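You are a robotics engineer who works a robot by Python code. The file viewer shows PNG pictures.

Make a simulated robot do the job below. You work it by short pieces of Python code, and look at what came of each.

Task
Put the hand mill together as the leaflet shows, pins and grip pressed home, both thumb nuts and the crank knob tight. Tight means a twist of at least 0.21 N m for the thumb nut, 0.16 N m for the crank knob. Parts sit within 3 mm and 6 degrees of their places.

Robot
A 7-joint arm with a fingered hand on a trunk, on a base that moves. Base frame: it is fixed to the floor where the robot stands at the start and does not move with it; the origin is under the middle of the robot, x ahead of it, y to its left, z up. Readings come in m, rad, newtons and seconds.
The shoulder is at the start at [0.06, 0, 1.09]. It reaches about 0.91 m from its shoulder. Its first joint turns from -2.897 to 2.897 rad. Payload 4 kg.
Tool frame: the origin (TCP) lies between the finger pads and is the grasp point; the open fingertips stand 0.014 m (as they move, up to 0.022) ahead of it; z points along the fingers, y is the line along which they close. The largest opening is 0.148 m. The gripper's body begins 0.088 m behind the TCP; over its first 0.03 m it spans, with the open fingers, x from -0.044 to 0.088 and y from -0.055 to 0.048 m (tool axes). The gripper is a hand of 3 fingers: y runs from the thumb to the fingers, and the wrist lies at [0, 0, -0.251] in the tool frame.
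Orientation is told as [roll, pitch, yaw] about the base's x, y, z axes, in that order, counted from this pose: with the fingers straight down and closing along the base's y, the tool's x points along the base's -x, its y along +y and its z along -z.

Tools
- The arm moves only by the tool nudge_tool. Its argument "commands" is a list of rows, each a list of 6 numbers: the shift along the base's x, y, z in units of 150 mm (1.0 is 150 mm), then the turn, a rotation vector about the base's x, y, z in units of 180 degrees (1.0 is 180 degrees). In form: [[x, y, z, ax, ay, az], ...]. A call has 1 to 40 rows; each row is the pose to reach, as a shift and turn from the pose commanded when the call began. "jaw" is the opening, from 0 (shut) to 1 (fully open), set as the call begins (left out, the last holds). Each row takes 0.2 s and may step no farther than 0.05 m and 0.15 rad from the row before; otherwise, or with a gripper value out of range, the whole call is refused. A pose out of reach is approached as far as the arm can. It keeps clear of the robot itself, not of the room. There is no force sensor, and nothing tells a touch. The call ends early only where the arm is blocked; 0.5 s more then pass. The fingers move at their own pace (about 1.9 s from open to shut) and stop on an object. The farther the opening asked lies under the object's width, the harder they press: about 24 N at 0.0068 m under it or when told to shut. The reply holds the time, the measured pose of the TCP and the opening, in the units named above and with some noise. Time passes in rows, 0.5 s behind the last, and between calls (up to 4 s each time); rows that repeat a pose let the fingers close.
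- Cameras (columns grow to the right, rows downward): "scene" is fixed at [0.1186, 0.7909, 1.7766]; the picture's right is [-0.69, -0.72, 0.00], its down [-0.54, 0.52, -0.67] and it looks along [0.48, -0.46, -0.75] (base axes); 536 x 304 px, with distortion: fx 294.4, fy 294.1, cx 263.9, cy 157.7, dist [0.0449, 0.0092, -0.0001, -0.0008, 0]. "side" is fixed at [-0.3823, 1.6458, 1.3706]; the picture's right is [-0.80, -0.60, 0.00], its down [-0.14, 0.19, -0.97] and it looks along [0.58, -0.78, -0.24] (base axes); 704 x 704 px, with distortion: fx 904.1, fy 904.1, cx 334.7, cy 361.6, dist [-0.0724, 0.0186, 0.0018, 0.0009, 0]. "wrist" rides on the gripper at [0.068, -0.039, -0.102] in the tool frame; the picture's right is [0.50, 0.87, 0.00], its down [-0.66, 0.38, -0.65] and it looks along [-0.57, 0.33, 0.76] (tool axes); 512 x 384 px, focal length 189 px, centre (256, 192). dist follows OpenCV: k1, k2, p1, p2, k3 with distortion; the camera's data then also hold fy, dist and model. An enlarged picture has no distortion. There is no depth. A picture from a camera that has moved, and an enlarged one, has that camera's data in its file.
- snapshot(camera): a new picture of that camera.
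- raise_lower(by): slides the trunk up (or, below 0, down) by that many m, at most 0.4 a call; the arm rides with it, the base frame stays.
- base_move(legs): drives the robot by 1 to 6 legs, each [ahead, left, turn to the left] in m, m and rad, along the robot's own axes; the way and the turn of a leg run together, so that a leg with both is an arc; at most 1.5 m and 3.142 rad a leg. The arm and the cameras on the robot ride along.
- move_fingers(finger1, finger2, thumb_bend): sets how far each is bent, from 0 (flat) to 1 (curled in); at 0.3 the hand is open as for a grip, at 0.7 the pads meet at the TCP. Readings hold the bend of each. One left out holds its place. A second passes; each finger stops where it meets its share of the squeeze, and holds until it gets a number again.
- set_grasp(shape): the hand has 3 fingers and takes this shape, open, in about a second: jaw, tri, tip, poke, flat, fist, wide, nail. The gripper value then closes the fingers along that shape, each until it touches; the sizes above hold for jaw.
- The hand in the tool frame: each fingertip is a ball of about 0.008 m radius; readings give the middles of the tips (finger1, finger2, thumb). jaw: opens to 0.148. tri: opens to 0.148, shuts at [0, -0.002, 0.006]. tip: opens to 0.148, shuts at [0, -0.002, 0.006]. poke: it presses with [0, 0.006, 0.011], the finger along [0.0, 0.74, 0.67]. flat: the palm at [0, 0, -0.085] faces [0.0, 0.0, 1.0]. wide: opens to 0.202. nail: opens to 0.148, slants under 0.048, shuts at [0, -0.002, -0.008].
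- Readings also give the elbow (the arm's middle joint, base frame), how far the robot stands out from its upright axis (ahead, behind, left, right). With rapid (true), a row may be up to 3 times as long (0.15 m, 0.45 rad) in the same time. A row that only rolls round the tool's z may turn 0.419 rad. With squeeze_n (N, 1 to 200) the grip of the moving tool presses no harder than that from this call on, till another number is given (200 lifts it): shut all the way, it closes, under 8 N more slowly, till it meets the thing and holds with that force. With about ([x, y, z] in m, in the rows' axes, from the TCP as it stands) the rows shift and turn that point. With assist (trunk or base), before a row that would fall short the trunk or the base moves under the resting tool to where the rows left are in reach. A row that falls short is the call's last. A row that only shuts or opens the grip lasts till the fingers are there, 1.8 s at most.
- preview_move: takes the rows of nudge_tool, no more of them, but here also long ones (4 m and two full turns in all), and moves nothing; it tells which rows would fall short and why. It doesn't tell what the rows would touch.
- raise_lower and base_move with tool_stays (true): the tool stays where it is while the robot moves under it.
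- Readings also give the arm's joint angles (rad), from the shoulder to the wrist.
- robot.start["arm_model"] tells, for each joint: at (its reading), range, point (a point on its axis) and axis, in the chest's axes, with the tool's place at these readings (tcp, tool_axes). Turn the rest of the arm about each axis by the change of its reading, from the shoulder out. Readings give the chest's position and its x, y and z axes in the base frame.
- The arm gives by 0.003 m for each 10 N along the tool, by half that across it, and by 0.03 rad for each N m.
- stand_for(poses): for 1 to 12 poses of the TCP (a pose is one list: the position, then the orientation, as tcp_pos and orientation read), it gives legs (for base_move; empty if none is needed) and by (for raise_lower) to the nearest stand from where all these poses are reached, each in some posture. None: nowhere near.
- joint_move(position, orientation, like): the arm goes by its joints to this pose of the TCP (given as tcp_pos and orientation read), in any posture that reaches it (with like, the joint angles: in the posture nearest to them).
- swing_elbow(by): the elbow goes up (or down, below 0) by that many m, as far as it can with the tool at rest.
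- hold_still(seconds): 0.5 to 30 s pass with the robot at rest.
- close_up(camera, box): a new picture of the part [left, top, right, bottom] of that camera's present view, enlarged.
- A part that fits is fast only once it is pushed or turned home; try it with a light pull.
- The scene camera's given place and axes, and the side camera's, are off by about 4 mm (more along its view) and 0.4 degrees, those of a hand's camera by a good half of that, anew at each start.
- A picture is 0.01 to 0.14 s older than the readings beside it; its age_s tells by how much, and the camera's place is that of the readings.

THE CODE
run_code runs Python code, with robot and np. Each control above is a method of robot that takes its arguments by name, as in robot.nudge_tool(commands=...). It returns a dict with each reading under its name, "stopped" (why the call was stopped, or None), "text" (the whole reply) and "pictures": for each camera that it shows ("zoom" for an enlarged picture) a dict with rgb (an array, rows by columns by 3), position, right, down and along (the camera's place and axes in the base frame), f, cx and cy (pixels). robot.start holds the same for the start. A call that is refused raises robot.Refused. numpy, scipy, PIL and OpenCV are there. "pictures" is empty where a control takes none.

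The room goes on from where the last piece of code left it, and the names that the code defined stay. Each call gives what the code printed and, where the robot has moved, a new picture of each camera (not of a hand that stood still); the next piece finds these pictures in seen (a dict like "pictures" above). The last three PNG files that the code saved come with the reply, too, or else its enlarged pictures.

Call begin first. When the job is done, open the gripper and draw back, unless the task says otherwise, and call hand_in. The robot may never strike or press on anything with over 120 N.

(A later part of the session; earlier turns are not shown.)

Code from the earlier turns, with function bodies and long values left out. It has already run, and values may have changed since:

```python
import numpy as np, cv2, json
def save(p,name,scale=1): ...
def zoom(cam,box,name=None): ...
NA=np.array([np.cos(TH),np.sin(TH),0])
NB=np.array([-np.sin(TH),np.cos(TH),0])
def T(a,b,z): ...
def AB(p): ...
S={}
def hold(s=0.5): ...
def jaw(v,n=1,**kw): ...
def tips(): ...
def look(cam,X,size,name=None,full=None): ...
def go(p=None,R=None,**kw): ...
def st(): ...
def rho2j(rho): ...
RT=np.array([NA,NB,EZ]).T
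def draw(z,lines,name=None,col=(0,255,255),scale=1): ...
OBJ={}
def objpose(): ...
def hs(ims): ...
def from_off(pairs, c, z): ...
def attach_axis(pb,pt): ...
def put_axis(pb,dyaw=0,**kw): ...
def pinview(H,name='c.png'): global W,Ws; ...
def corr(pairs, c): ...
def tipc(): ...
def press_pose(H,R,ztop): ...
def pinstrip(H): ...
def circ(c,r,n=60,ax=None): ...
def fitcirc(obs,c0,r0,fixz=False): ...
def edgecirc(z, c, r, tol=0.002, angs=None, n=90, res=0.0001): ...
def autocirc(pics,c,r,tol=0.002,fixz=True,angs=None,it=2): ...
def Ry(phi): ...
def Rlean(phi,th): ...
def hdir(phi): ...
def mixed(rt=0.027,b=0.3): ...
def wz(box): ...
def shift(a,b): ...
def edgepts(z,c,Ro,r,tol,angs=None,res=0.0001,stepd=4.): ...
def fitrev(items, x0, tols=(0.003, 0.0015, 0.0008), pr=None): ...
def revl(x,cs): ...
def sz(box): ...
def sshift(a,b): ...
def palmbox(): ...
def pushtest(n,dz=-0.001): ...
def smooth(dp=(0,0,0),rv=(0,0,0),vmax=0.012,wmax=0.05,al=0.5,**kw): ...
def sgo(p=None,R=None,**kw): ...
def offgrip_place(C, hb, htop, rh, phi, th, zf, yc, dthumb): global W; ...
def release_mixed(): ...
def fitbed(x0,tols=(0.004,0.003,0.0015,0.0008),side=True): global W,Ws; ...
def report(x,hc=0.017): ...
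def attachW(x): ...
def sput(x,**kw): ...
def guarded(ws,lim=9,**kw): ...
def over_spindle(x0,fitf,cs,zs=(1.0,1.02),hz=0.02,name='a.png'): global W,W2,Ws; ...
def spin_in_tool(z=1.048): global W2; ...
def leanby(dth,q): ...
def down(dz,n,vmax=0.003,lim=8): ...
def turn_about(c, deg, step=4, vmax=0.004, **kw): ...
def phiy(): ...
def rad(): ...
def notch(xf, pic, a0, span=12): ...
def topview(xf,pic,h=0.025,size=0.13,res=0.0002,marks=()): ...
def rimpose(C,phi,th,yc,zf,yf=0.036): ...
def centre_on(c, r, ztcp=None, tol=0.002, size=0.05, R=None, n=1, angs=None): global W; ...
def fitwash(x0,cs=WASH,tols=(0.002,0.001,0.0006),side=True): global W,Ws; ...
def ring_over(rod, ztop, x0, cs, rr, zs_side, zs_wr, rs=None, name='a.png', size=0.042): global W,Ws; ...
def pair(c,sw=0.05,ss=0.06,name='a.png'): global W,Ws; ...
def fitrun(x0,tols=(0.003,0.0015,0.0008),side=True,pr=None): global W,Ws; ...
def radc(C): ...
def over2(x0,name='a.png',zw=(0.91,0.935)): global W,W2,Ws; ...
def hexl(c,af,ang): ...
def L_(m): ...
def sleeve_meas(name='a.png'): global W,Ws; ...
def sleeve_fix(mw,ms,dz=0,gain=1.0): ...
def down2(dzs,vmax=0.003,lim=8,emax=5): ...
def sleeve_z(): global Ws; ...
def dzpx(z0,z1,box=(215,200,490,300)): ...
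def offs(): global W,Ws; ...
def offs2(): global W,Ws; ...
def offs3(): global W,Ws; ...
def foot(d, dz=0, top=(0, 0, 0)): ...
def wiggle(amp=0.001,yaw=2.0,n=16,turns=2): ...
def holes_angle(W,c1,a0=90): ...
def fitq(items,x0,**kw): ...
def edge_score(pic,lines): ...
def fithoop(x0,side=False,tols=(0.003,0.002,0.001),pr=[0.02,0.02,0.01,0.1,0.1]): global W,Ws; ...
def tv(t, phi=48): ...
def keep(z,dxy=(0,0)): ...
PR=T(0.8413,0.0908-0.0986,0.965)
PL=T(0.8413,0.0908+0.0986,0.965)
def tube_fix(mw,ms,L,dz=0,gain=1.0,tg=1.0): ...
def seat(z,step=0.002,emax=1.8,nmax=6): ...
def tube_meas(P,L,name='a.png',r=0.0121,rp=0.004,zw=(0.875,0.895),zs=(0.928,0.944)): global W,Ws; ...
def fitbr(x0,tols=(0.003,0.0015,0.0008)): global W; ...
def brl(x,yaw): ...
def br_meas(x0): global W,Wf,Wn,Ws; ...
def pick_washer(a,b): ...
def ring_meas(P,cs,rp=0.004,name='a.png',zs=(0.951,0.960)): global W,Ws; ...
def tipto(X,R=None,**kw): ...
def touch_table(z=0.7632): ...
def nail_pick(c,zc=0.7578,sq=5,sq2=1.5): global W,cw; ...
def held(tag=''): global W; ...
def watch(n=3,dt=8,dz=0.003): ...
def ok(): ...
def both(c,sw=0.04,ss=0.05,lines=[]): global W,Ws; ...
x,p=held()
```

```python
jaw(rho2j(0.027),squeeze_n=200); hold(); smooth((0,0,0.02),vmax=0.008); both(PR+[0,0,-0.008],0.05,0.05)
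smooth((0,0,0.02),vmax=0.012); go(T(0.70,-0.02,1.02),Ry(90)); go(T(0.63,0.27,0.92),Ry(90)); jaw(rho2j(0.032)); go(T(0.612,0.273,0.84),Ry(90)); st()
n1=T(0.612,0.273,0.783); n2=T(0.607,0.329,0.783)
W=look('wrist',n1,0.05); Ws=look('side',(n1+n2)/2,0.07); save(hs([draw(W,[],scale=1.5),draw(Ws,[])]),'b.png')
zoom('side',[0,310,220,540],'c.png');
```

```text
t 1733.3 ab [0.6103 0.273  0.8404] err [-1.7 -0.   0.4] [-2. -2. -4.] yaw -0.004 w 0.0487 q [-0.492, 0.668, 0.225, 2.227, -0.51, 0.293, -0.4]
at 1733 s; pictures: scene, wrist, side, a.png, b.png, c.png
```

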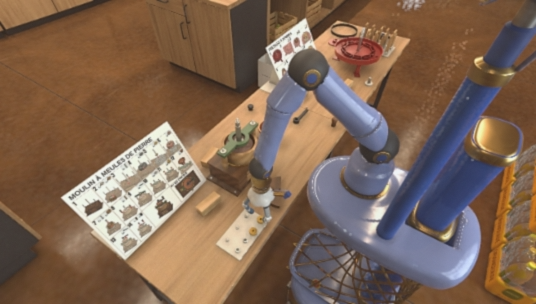

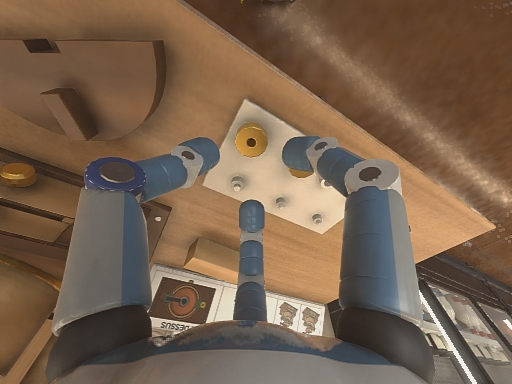

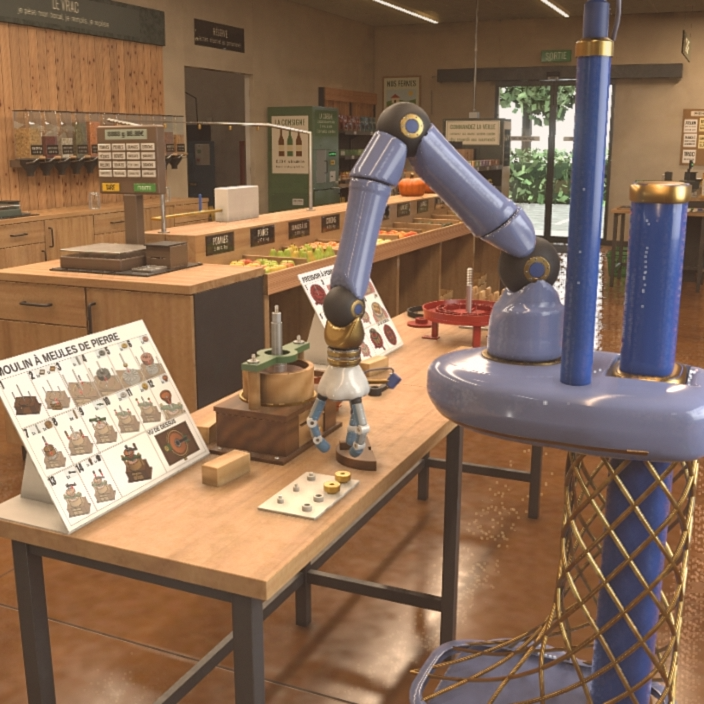

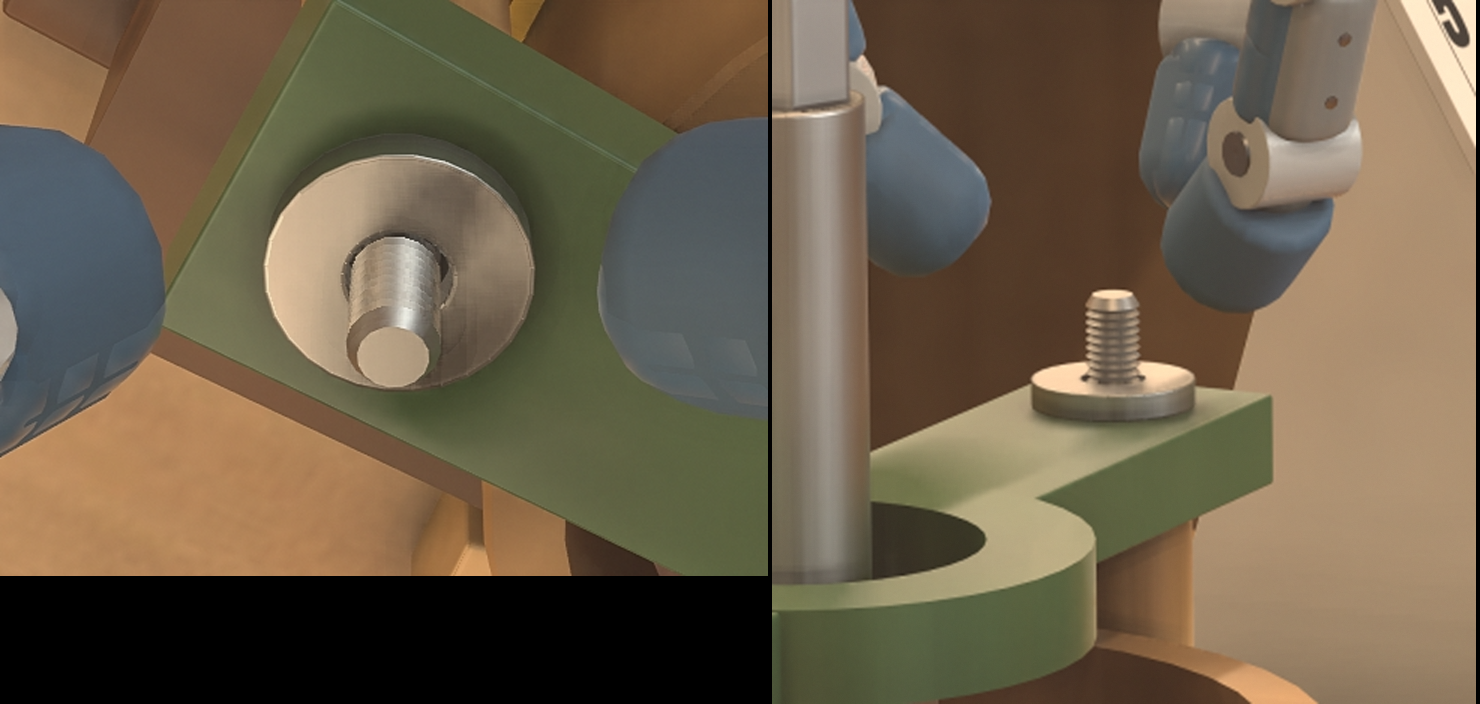

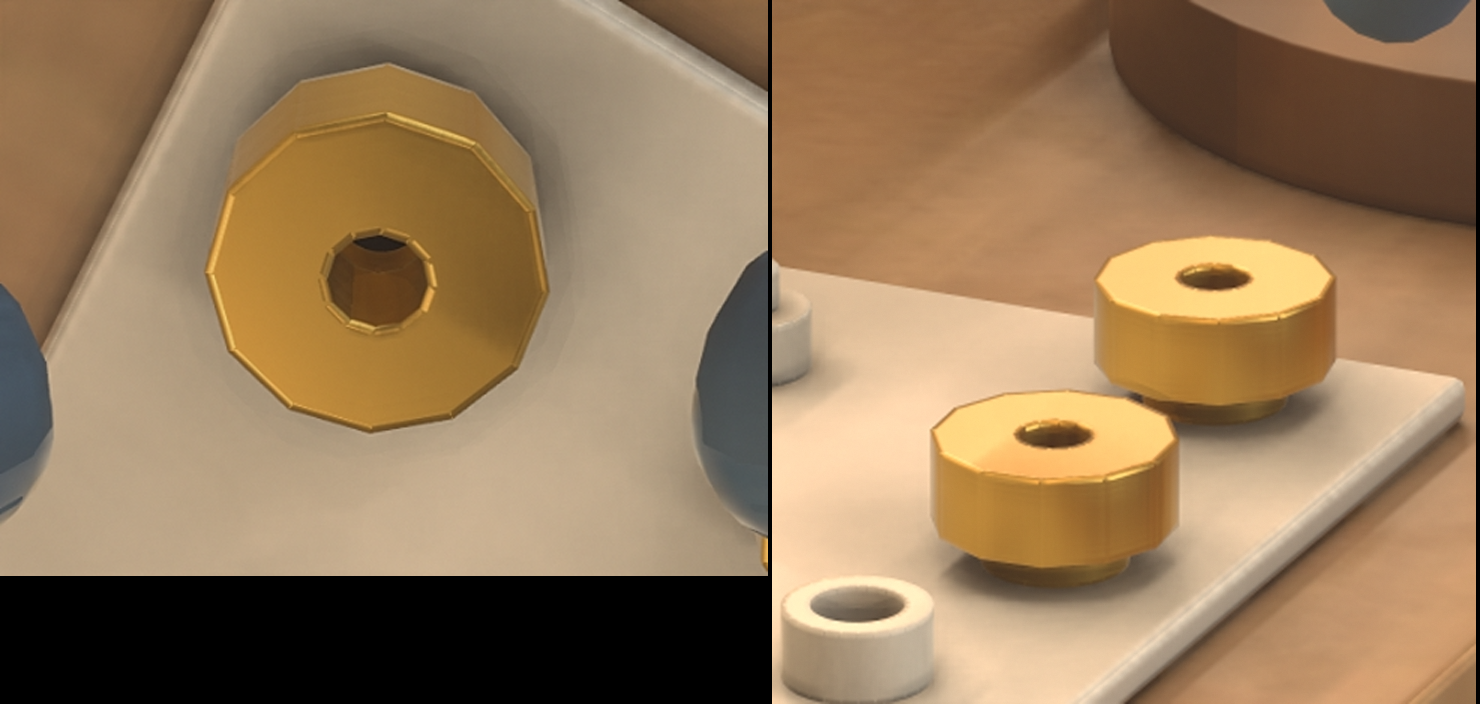

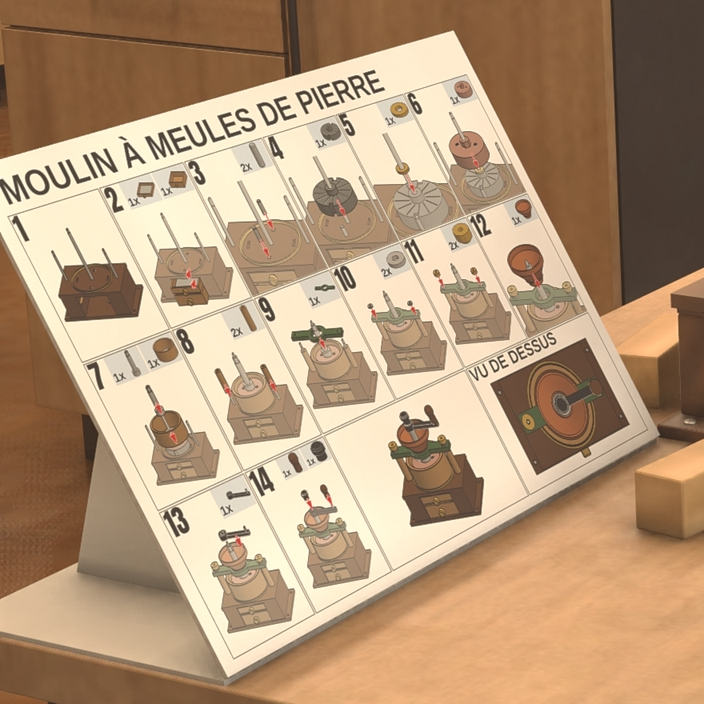

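```python
go(T(0.612,0.273,0.815),Ry(103),step=0.015)
c=centre_on(T(0.612,0.273,0.7816),0.0147,0.80,size=0.05); c=centre_on(c,0.0147,0.786,size=0.05,tol=0.0015); n1=c
W=look('wrist',c,0.05); c_,r_,q_=autocirc([W],c,0.0147,tol=0.0015); h_,rh,q2=autocirc([W],c,0.0045,tol=0.001); print(AB(c_),r_,AB(h_),rh,'in tool',W['mR'].T@(c_-W['mp'])); st()
both(c,0.05,0.06,[circ(c_,r_),circ(h_,rh),circ(c_-[0,0,0.011],r_),circ(c_-[0,0,0.016],0.009)])
```

```text
circle [0.6124 0.2728 0.7816] 0.0146 0.7 off [-0.2 -0.3  0. ]
circle [0.6129 0.2728 0.7816] 0.0147 0.73 off [-0.7 -0.2  0. ]
[0.6131 0.2722 0.7816] 0.014760577616068927 [0.613  0.2722 0.7816] 0.00434769499267554 in tool [ 0.0004 -0.0001  0.0048]
t 1736.1 ab [0.6134 0.2724 0.7864] err [ 2.  -0.2 -0.3] [-1. -1.  0.] yaw 0.231 w 0.0487 q [-0.557, 0.831, 0.147, 2.173, -0.654, 0.18, -0.494]
at 1736 s; pictures: scene, wrist, side, a.png
```

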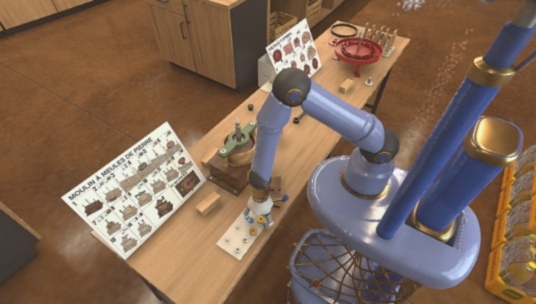

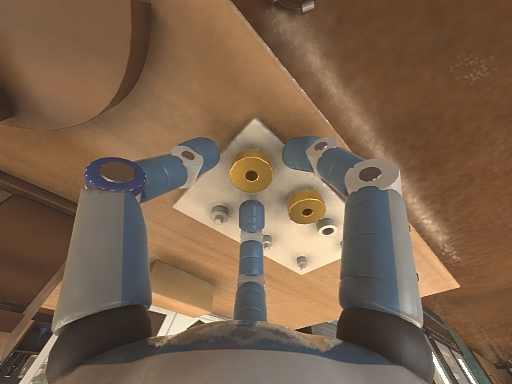

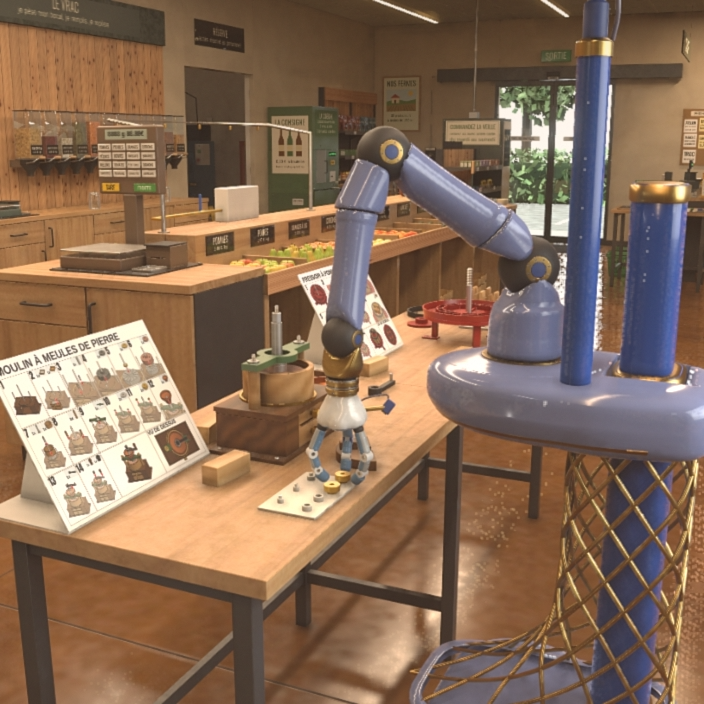

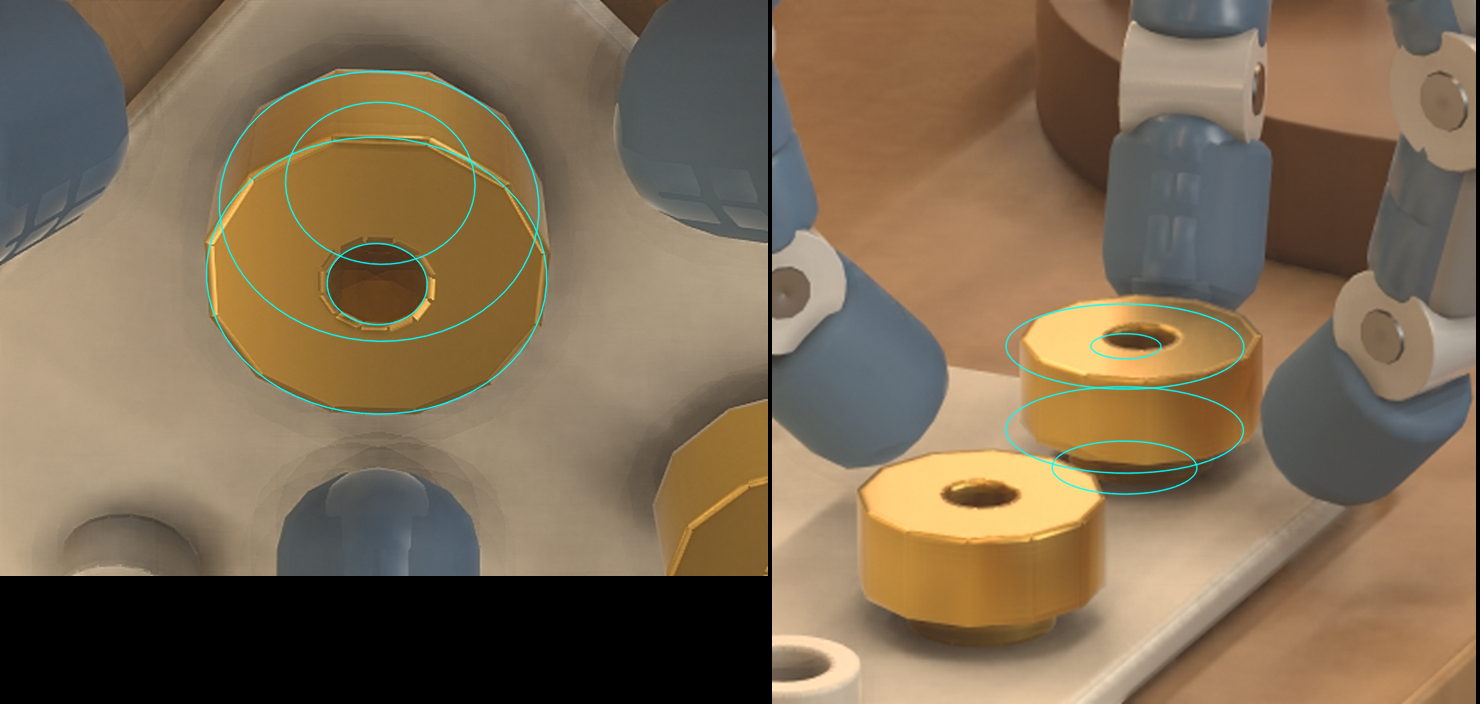

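```python
smooth((0,0,0.782-S['mp'][2]),vmax=0.002,al=0); st()
jaw(0,squeeze_n=8); hold(); print(tips().ravel(),S['grip_width'])
smooth((0,0,0.012),vmax=0.004,al=0.3)
NUT=[(0.016,0.0147),(0.016,0.00435),(0.005,0.0147)]
def heldn(tag=''):
    global W
    x=fitwash(np.r_[AB(S['mp']+S['mR']@OBJ['p']),0,0],cs=NUT,side=False); p=W['mR'].T@(RT@x[:3]-W['mp']); print(tag,'held',(p*1e3).round(2),'w',S['grip_width']); return x,p
def fitnut(x0,size=0.055):
    global W
    c=RT@np.array(x0[:3])+[0,0,0.012]; W=look('wrist',c,size); it=[(W,NUT[0][0],NUT[0][1],None),(W,NUT[1][0],NUT[1][1],None),(W,NUT[2][0],NUT[2][1],None)]
    return fitq(it[:2],x0,tols=(0.002,0.001,0.0007),pr=[0.02,0.02,0.003,0.1,0.1])
def heldn(tag=''):
    x,q,s=fitnut(np.r_[AB(S['mp']+S['mR']@OBJ['p']),0,0]); p=W['mR'].T@(RT@x[:3]-W['mp']); print(tag,s,'held',(p*1e3).round(2),'w',S['grip_width']); return x,p
OBJ['p']=np.array([0,0,0.0164]); x,p=heldn()
Ws=look('side',S['mp']-[0,0,0.008],0.06); save(hs([draw(W,revl(x,NUT),scale=1.5),draw(Ws,[])]),'a.png')
```

```text
t 1737.3 ab [0.6132 0.2743 0.7815] err [ 1.7  1.6 -0.8] [0. 1. 0.] yaw 0.231 w 0.0487 q [-0.567, 0.845, 0.136, 2.168, -0.656, 0.169, -0.489]
[ 0.017   0.0099  0.005  -0.0171  0.01    0.0053  0.0003 -0.0195  0.0054] 0.0268
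 fit [0.6135 0.2727 0.7787] tilt deg [ 1.49 -2.62] inl [(90, 0.74), (90, 0.78)] held [-1.05 -0.43 15.6 ] w 0.0263
at 1741 s; pictures: scene, wrist, side, a.png
```

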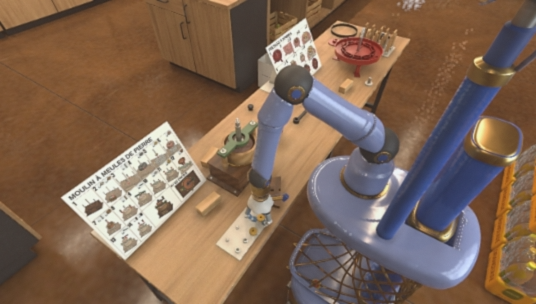

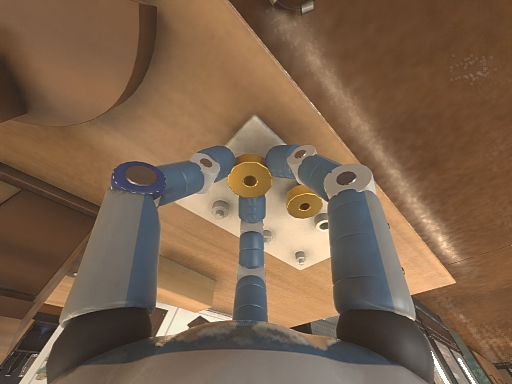

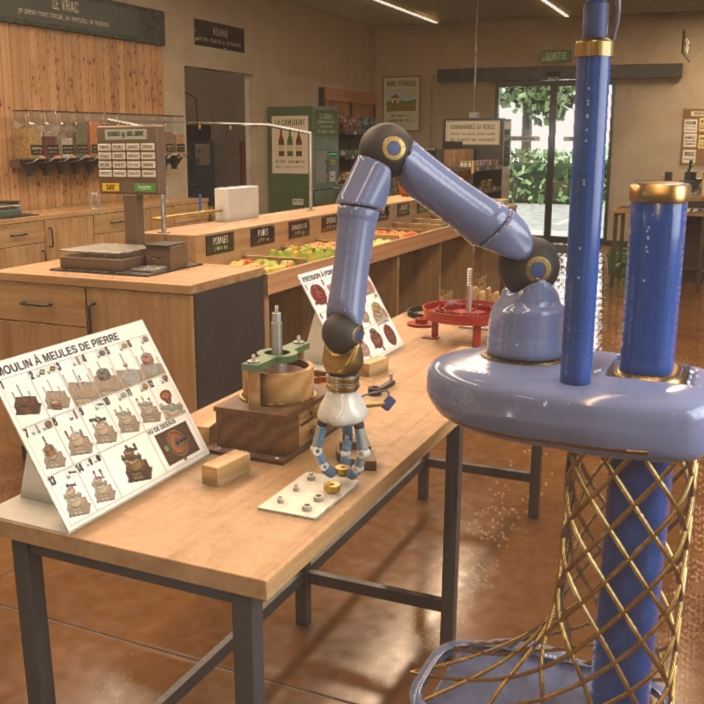

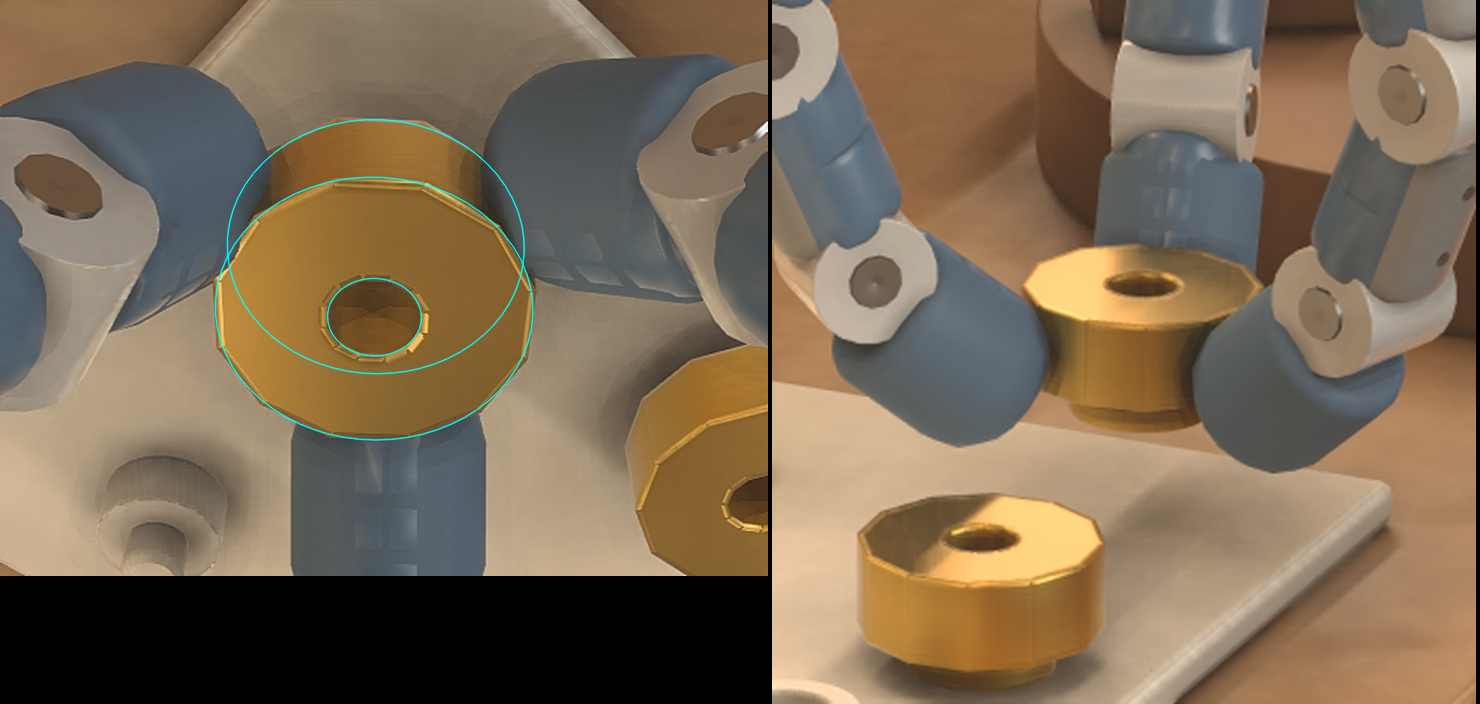

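```python
def ok(w=0.022):
    assert S['grip_width']>w, 'lost'
OBJ['p']=np.array([0.0,0.0,0.016]); OBJ['R']=Ry(90).T@RT
smooth((0,0,0.03),vmax=0.01); ok()
sgo(T(0.70,0.28,0.93),Ry(90),vmax=0.016); ok(); sgo(T(0.80,0.27,1.0),Ry(90),vmax=0.016); ok()
sput([0.8413,0.1894,0.982,0,0,0],vmax=0.012); ok(); sput([0.8413,0.1894,0.969,0,0,0],vmax=0.005,al=0); ok(); st()
x,p=heldn(); Wz=W; Ws=look('side',PL+[0,0,0.008],0.055); save(hs([draw(W,revl(x,NUT),scale=1.5),draw(Ws,[])]),'a.png')
```

```text
t 1752.3 ab [0.8409 0.1904 0.9855] err [-0.4  1.   0.5] [-0.  2.  1.] yaw 0.001 w 0.0258 q [0.024, 0.703, 0.442, 1.525, -0.335, 0.991, -1.056]
 fit [0.8408 0.1894 0.97  ] tilt deg [1.31 0.61] inl [(90, 0.73), (90, 0.72)] held [ 0.08 -0.97 15.57] w 0.0258
at 1752 s; pictures: scene, wrist, side, a.png
```

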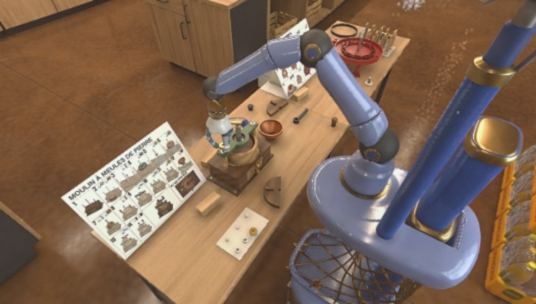

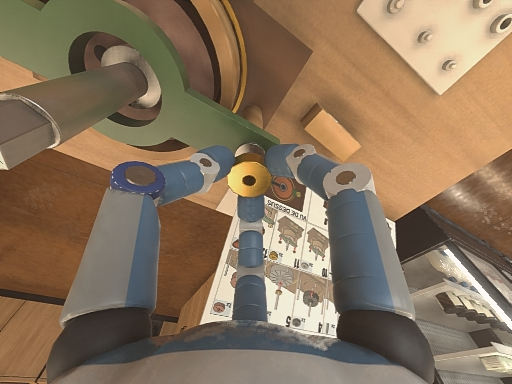

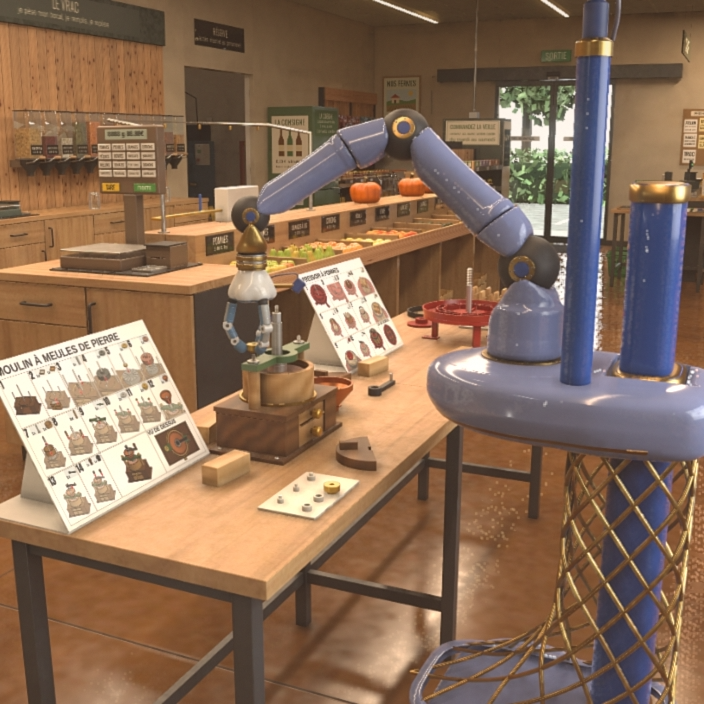

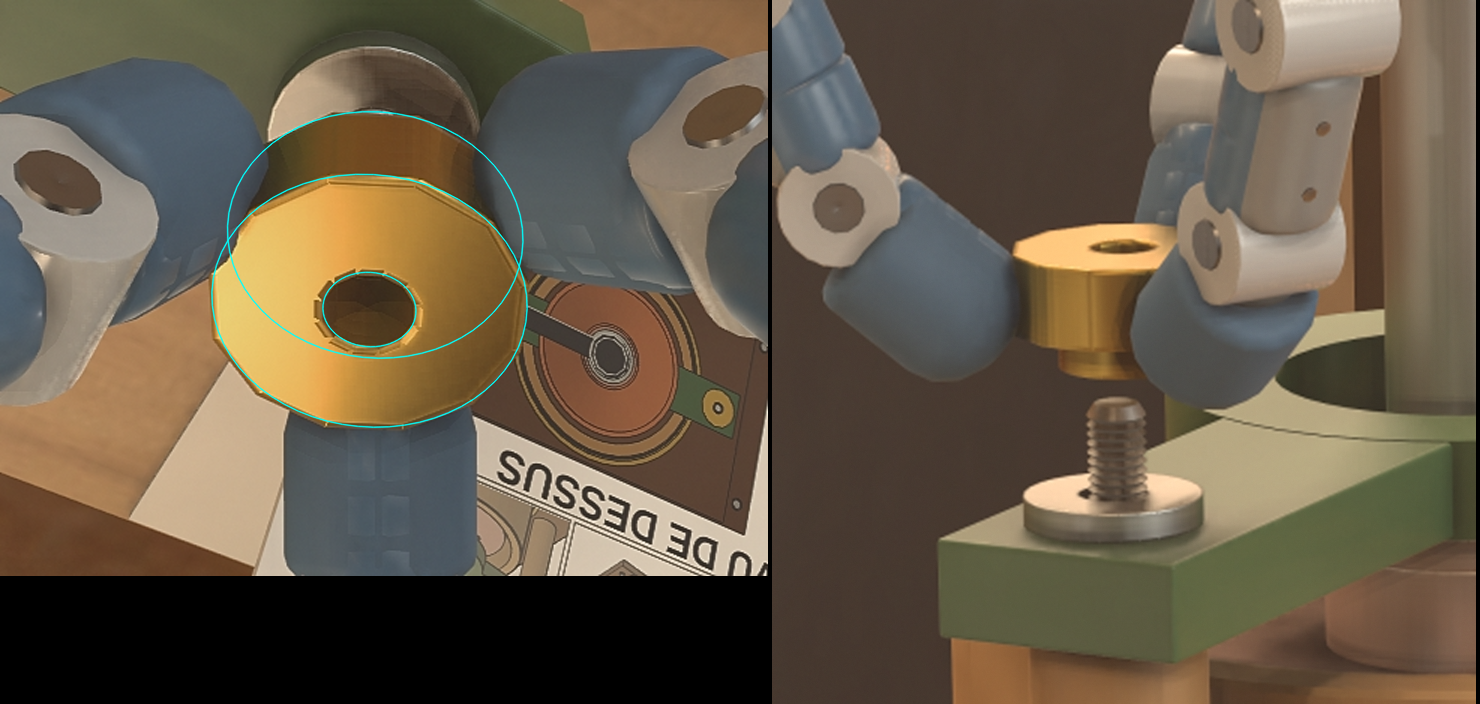

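```python
U=0.91*NA+0.416*NB; V=-0.5*NA+0.866*NB   # U: side view's left; V: wrist view's right at Ry(90)
smooth(0.0012*U+[0,0,-0.003],vmax=0.002,al=0); st()
x,p=heldn(); Ws=look('side',PL+[0,0,0.008],0.055); save(hs([draw(W,revl(x,NUT)+[circ(np.r_[PL[:2],0.9534],0.012)],scale=1.5),draw(Ws,[])]),'a.png')
```

```text
t 1753.2 ab [0.8411 0.1904 0.9826] err [-1.3  0.5  0.6] [-0.  3.  1.] yaw 0.001 w 0.0258 q [0.023, 0.709, 0.44, 1.525, -0.339, 0.984, -1.052]
 fit [0.8406 0.1893 0.9673] tilt deg [1.27 1.  ] inl [(90, 0.72), (90, 0.73)] held [ 0.37 -1.08 15.29] w 0.0258
at 1753 s; pictures: scene, wrist, side, a.png
```

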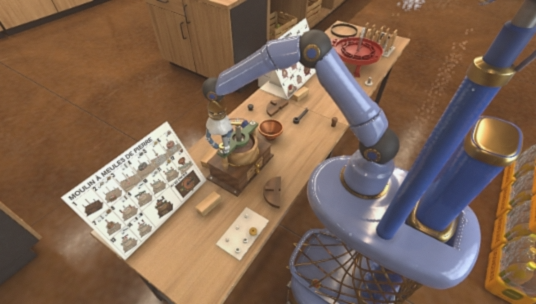

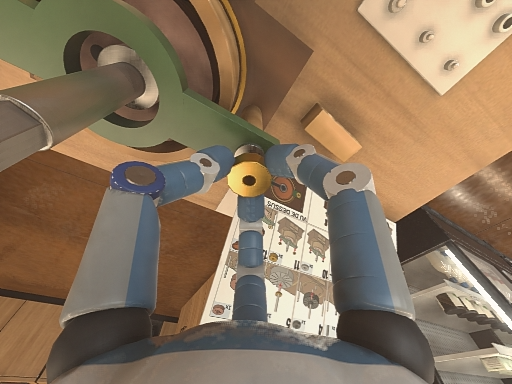

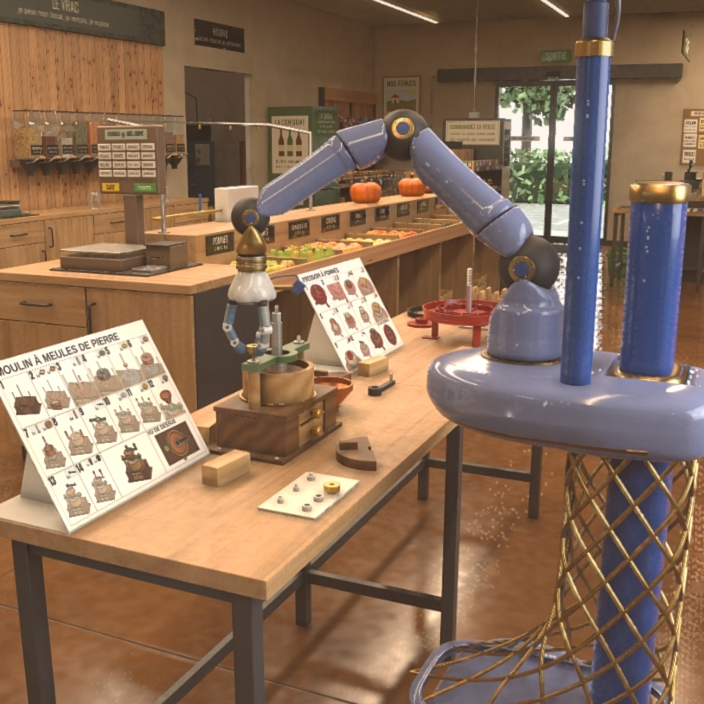

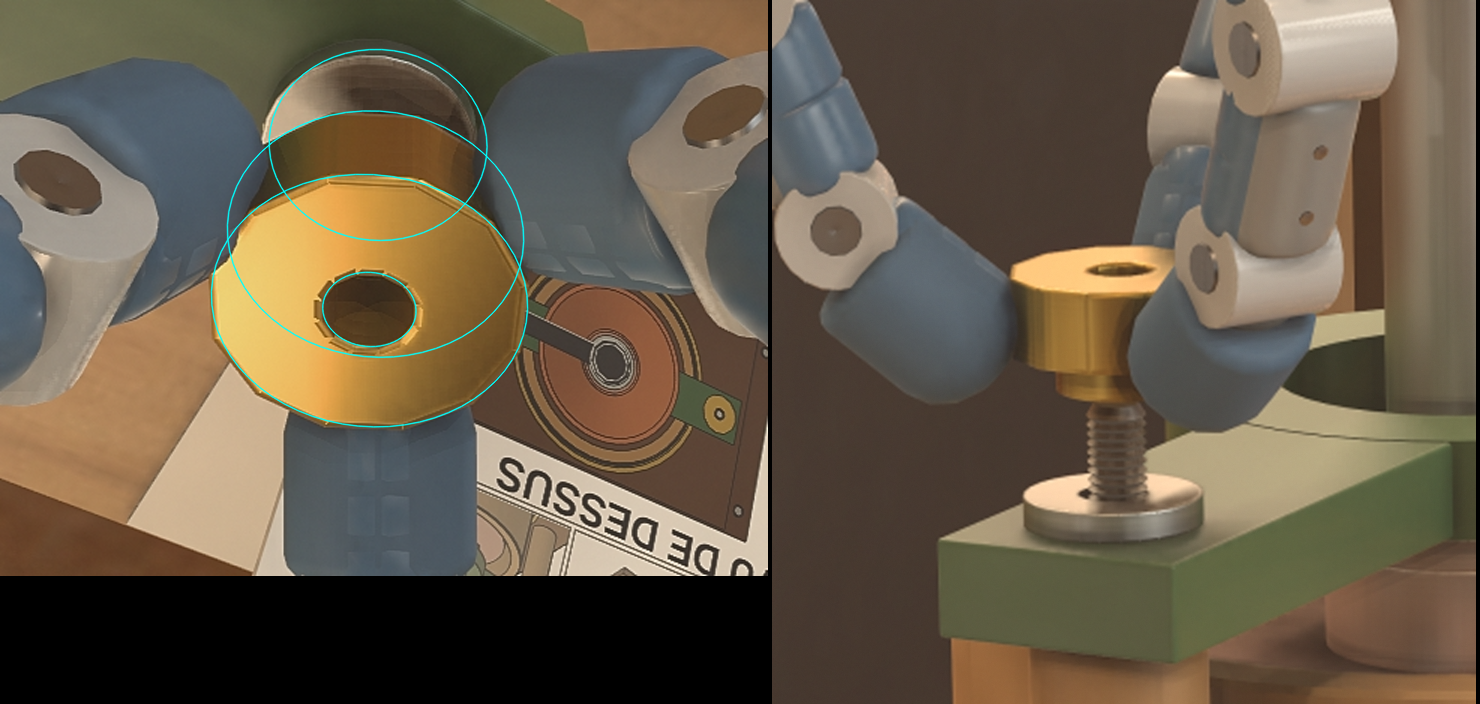

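```python
smooth(0.0008*U-0.0008*V,vmax=0.002,al=0); st()
def nutview(P):
    global Ws
    x,p=heldn(); Ws=look('side',P+[0,0,0.004],0.055)
    save(hs([draw(W,revl(x,NUT)+[circ(np.r_[P[:2],0.9534],0.012)],scale=1.5),draw(Ws,[])]),'a.png'); return x,p
x,p=nutview(PL)
```

```text
t 1753.9 ab [0.842  0.1903 0.982 ] err [-1.5  0.8 -0. ] [0. 2. 1.] yaw 0.001 w 0.0258 q [0.021, 0.714, 0.438, 1.518, -0.339, 0.988, -1.054]
 fit [0.8417 0.1893 0.9666] tilt deg [1.18 0.88] inl [(90, 0.76), (90, 0.72)] held [ 0.29 -1.09 15.37] w 0.0258
at 1754 s; pictures: scene, wrist, side, a.png
```

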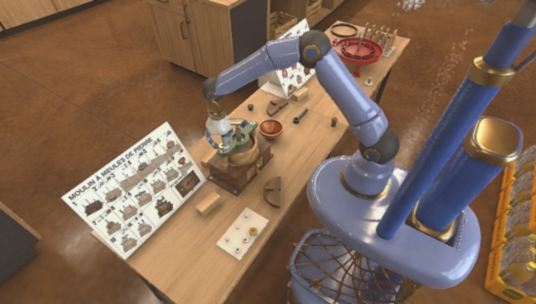

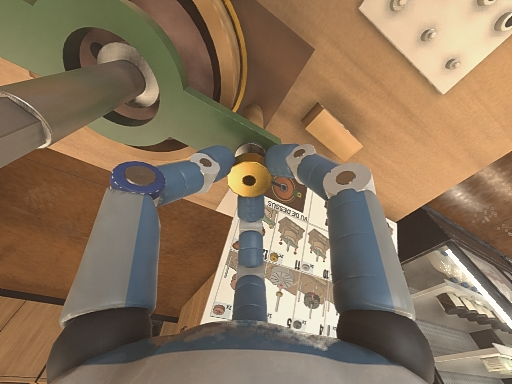

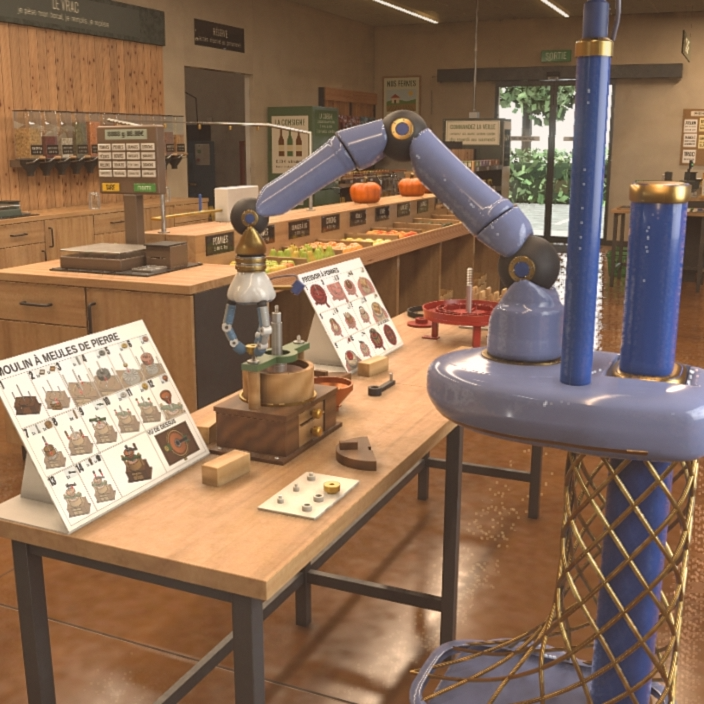

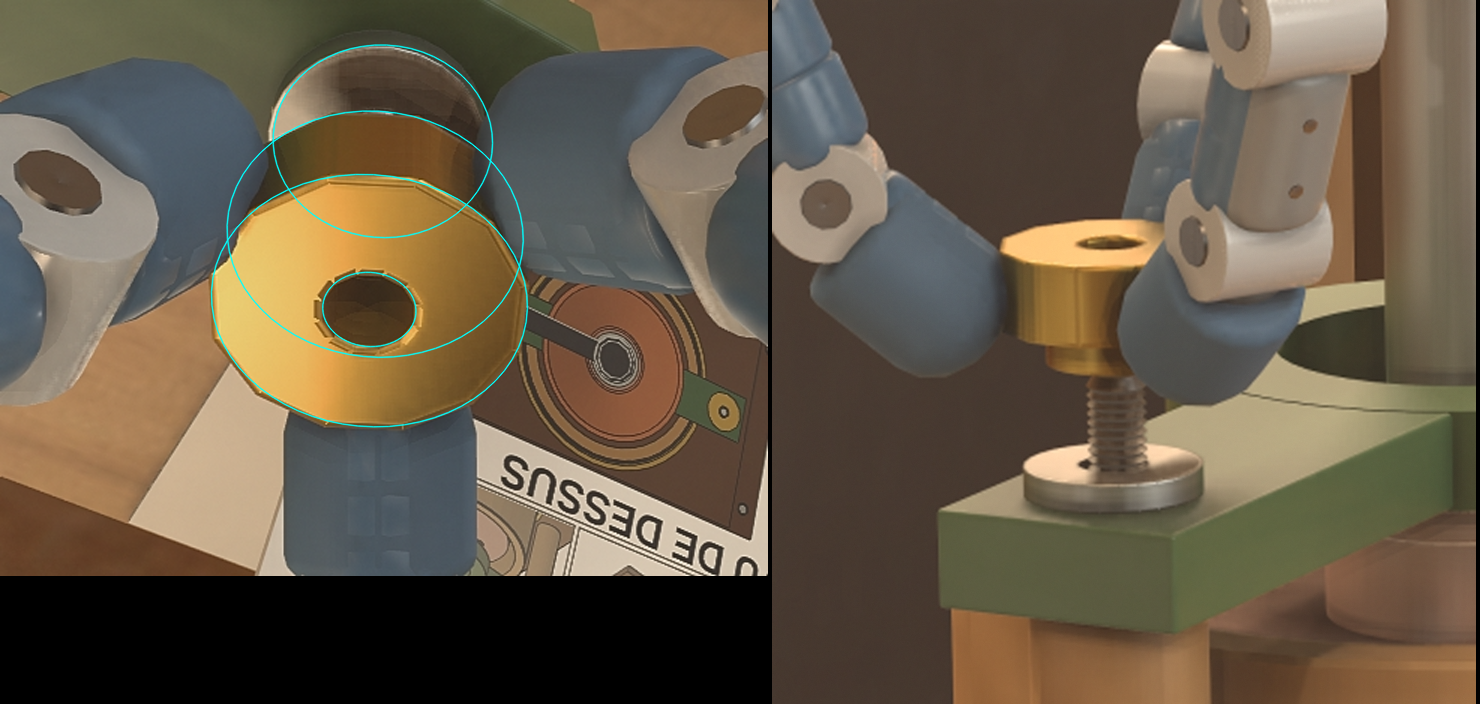

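```python
ims=[]
for k in range(6):
    smooth((0,0,-0.0015),vmax=0.002,al=0); x,p=heldn(); print('   z',S['mp'][2].round(4),S['cp'][2].round(4),S['err'].round(1),S['erot'].round(0))
    Ws=look('side',PL+[0,0,0.004],0.04); ims.append(cv2.resize(np.asarray(draw(Ws,[])),(500,500)))
    if S['err'][2]>1.8: break
save(hs(ims[:3]),'a.png')
if len(ims)>3: save(hs(ims[3:]),'b.png')
```

```text
fit [0.842  0.1895 0.9659] tilt deg [1.25 0.62] inl [(90, 0.73), (90, 0.71)] held [ 0.11 -1.01 15.54] w 0.0258
   z 0.9815 0.9805 [-1.3  1.   1. ] [0. 2. 1.]
 fit [0.843  0.1884 0.9635] tilt deg [1.2  1.13] inl [(90, 0.74), (90, 0.77)] held [ 0.47 -1.14 15.19] w 0.0258
   z 0.9787 0.979 [ 0.  -0.  -0.3] [1. 2. 1.]
 fit [0.8427 0.1883 0.962 ] tilt deg [1.57 1.13] inl [(90, 0.76), (90, 0.72)] held [ 0.41 -0.96 15.36] w 0.0258
   z 0.9774 0.9775 [-0.4 -0.3 -0.1] [0. 2. 1.]
 fit [0.8426 0.1884 0.9616] tilt deg [1.61 1.14] inl [(90, 0.74), (90, 0.72)] held [ 0.46 -0.99 15.31] w 0.0258
   z 0.9769 0.976 [-0.4 -0.2  0.9] [0. 2. 1.]
 fit [0.8424 0.1893 0.9598] tilt deg [1.04 1.18] inl [(90, 0.73), (90, 0.72)] held [ 0.55 -1.21 15.22] w 0.0258
   z 0.975 0.9745 [-0.5  1.   0.5] [0. 2. 0.]
 fit [0.8414 0.189  0.958 ] tilt deg [1.18 0.8 ] inl [(90, 0.76), (90, 0.69)] held [ 0.81 -1.03 15.25] w 0.0257
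   z 0.9732 0.973 [-1.3  0.5  0.2] [-0.  2.  2.]
at 1758 s; pictures: scene, wrist, side, a.png, b.png
```

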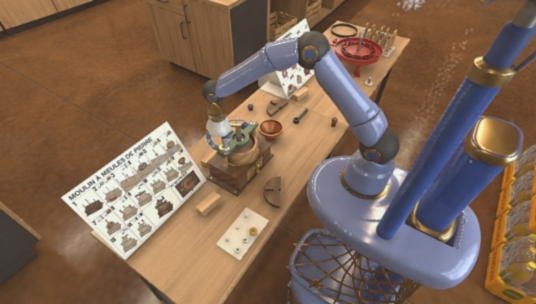

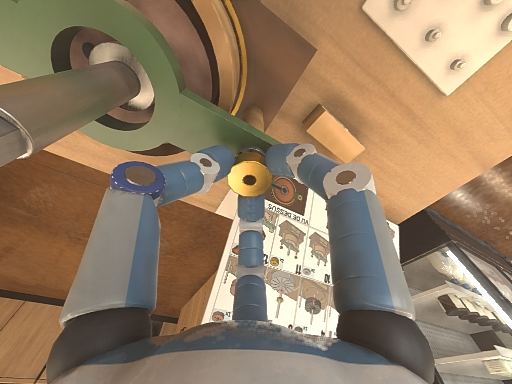

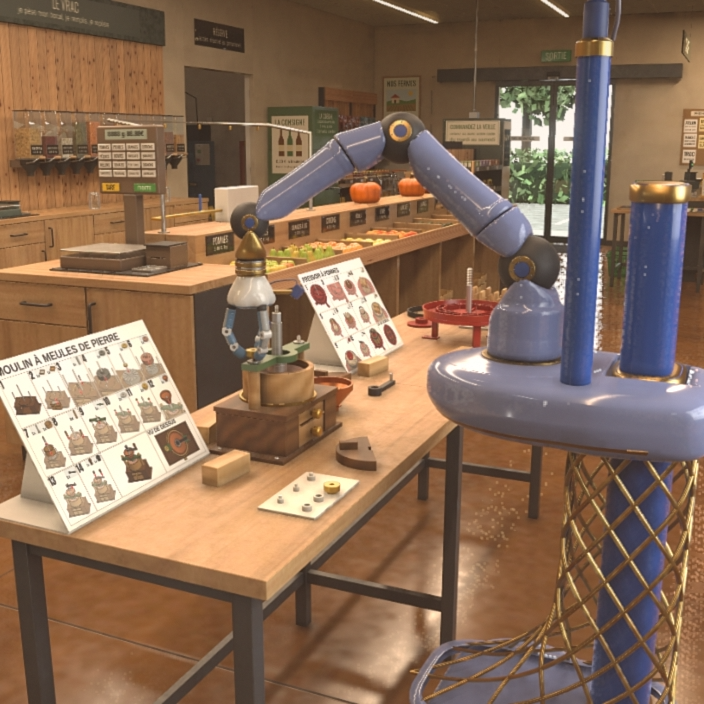

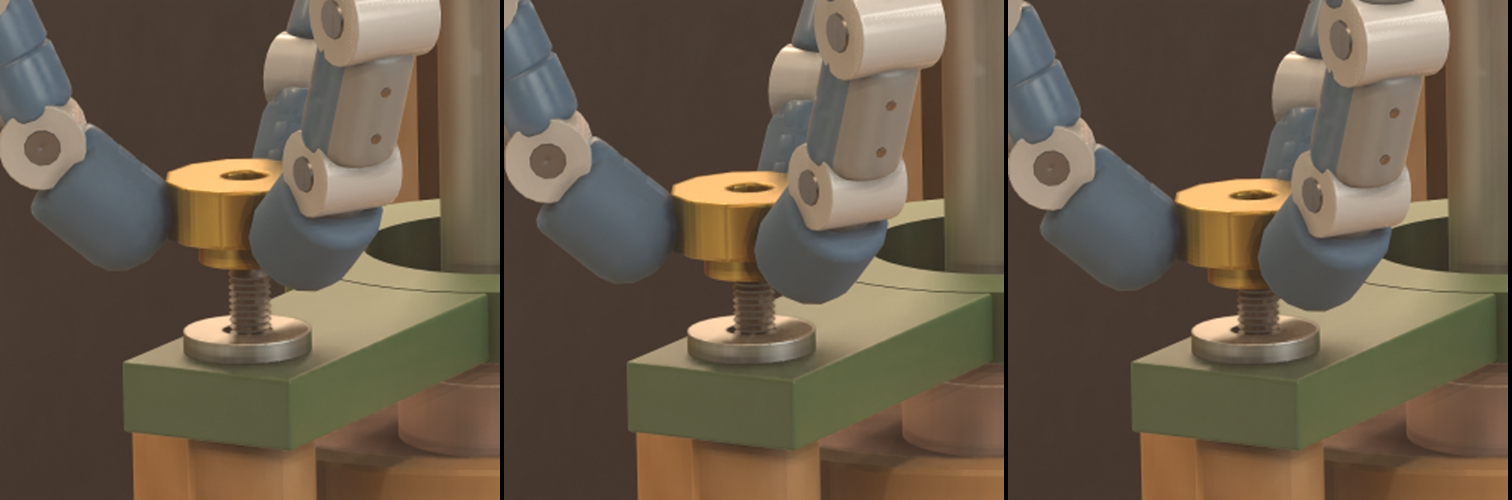

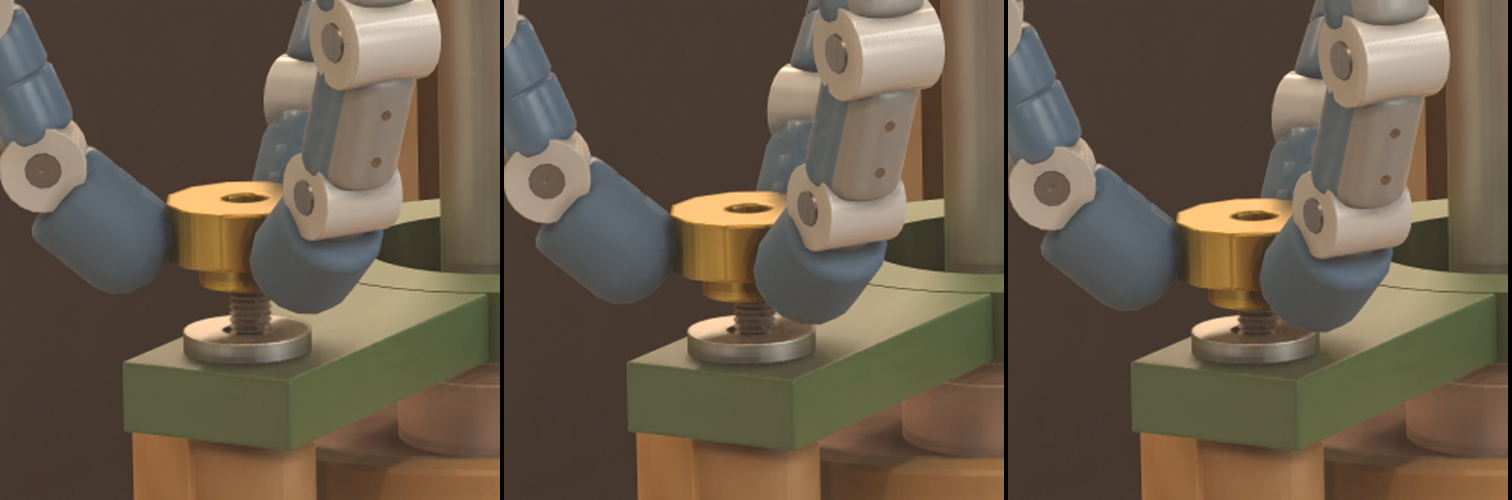

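```python
ims=[]
for k in range(4):
    smooth((0,0,-0.001),vmax=0.002,al=0); x,p=heldn(); print('   z',S['mp'][2].round(4),S['cp'][2].round(4),S['err'].round(1),S['erot'].round(0))
    Ws=look('side',PL+[0,0,0.0],0.04); ims.append(cv2.resize(np.asarray(draw(Ws,[])),(704,704))[150:520,180:550])
    if S['err'][2]>1.8: break
save(hs(ims),'a.png')
```

```text
fit [0.8411 0.1889 0.9572] tilt deg [1.3  0.84] inl [(90, 0.72), (90, 0.67)] held [ 1.   -1.04 15.33] w 0.0256
   z 0.9725 0.972 [-1.4  0.4  0.5] [1. 3. 1.]
 fit [0.8419 0.189  0.9572] tilt deg [1.27 0.42] inl [(90, 0.77), (90, 0.76)] held [ 0.83 -0.8  15.12] w 0.0259
   z 0.9724 0.971 [-0.7  0.2  1.4] [1. 1. 1.]
 fit [0.8409 0.189  0.9575] tilt deg [1.09 1.13] inl [(90, 0.72), (90, 0.71)] held [ 1.38 -0.79 14.04] w 0.0267
   z 0.9715 0.97 [-1.2  0.2  1.5] [1. 1. 1.]
 fit [0.8412 0.1895 0.9578] tilt deg [1.26 0.85] inl [(90, 0.72), (90, 0.72)] held [ 1.38 -0.63 13.83] w 0.0271
   z 0.9716 0.969 [-0.9  0.6  2.6] [ 0.  2. -0.]
at 1762 s; pictures: scene, wrist, side, a.png
```

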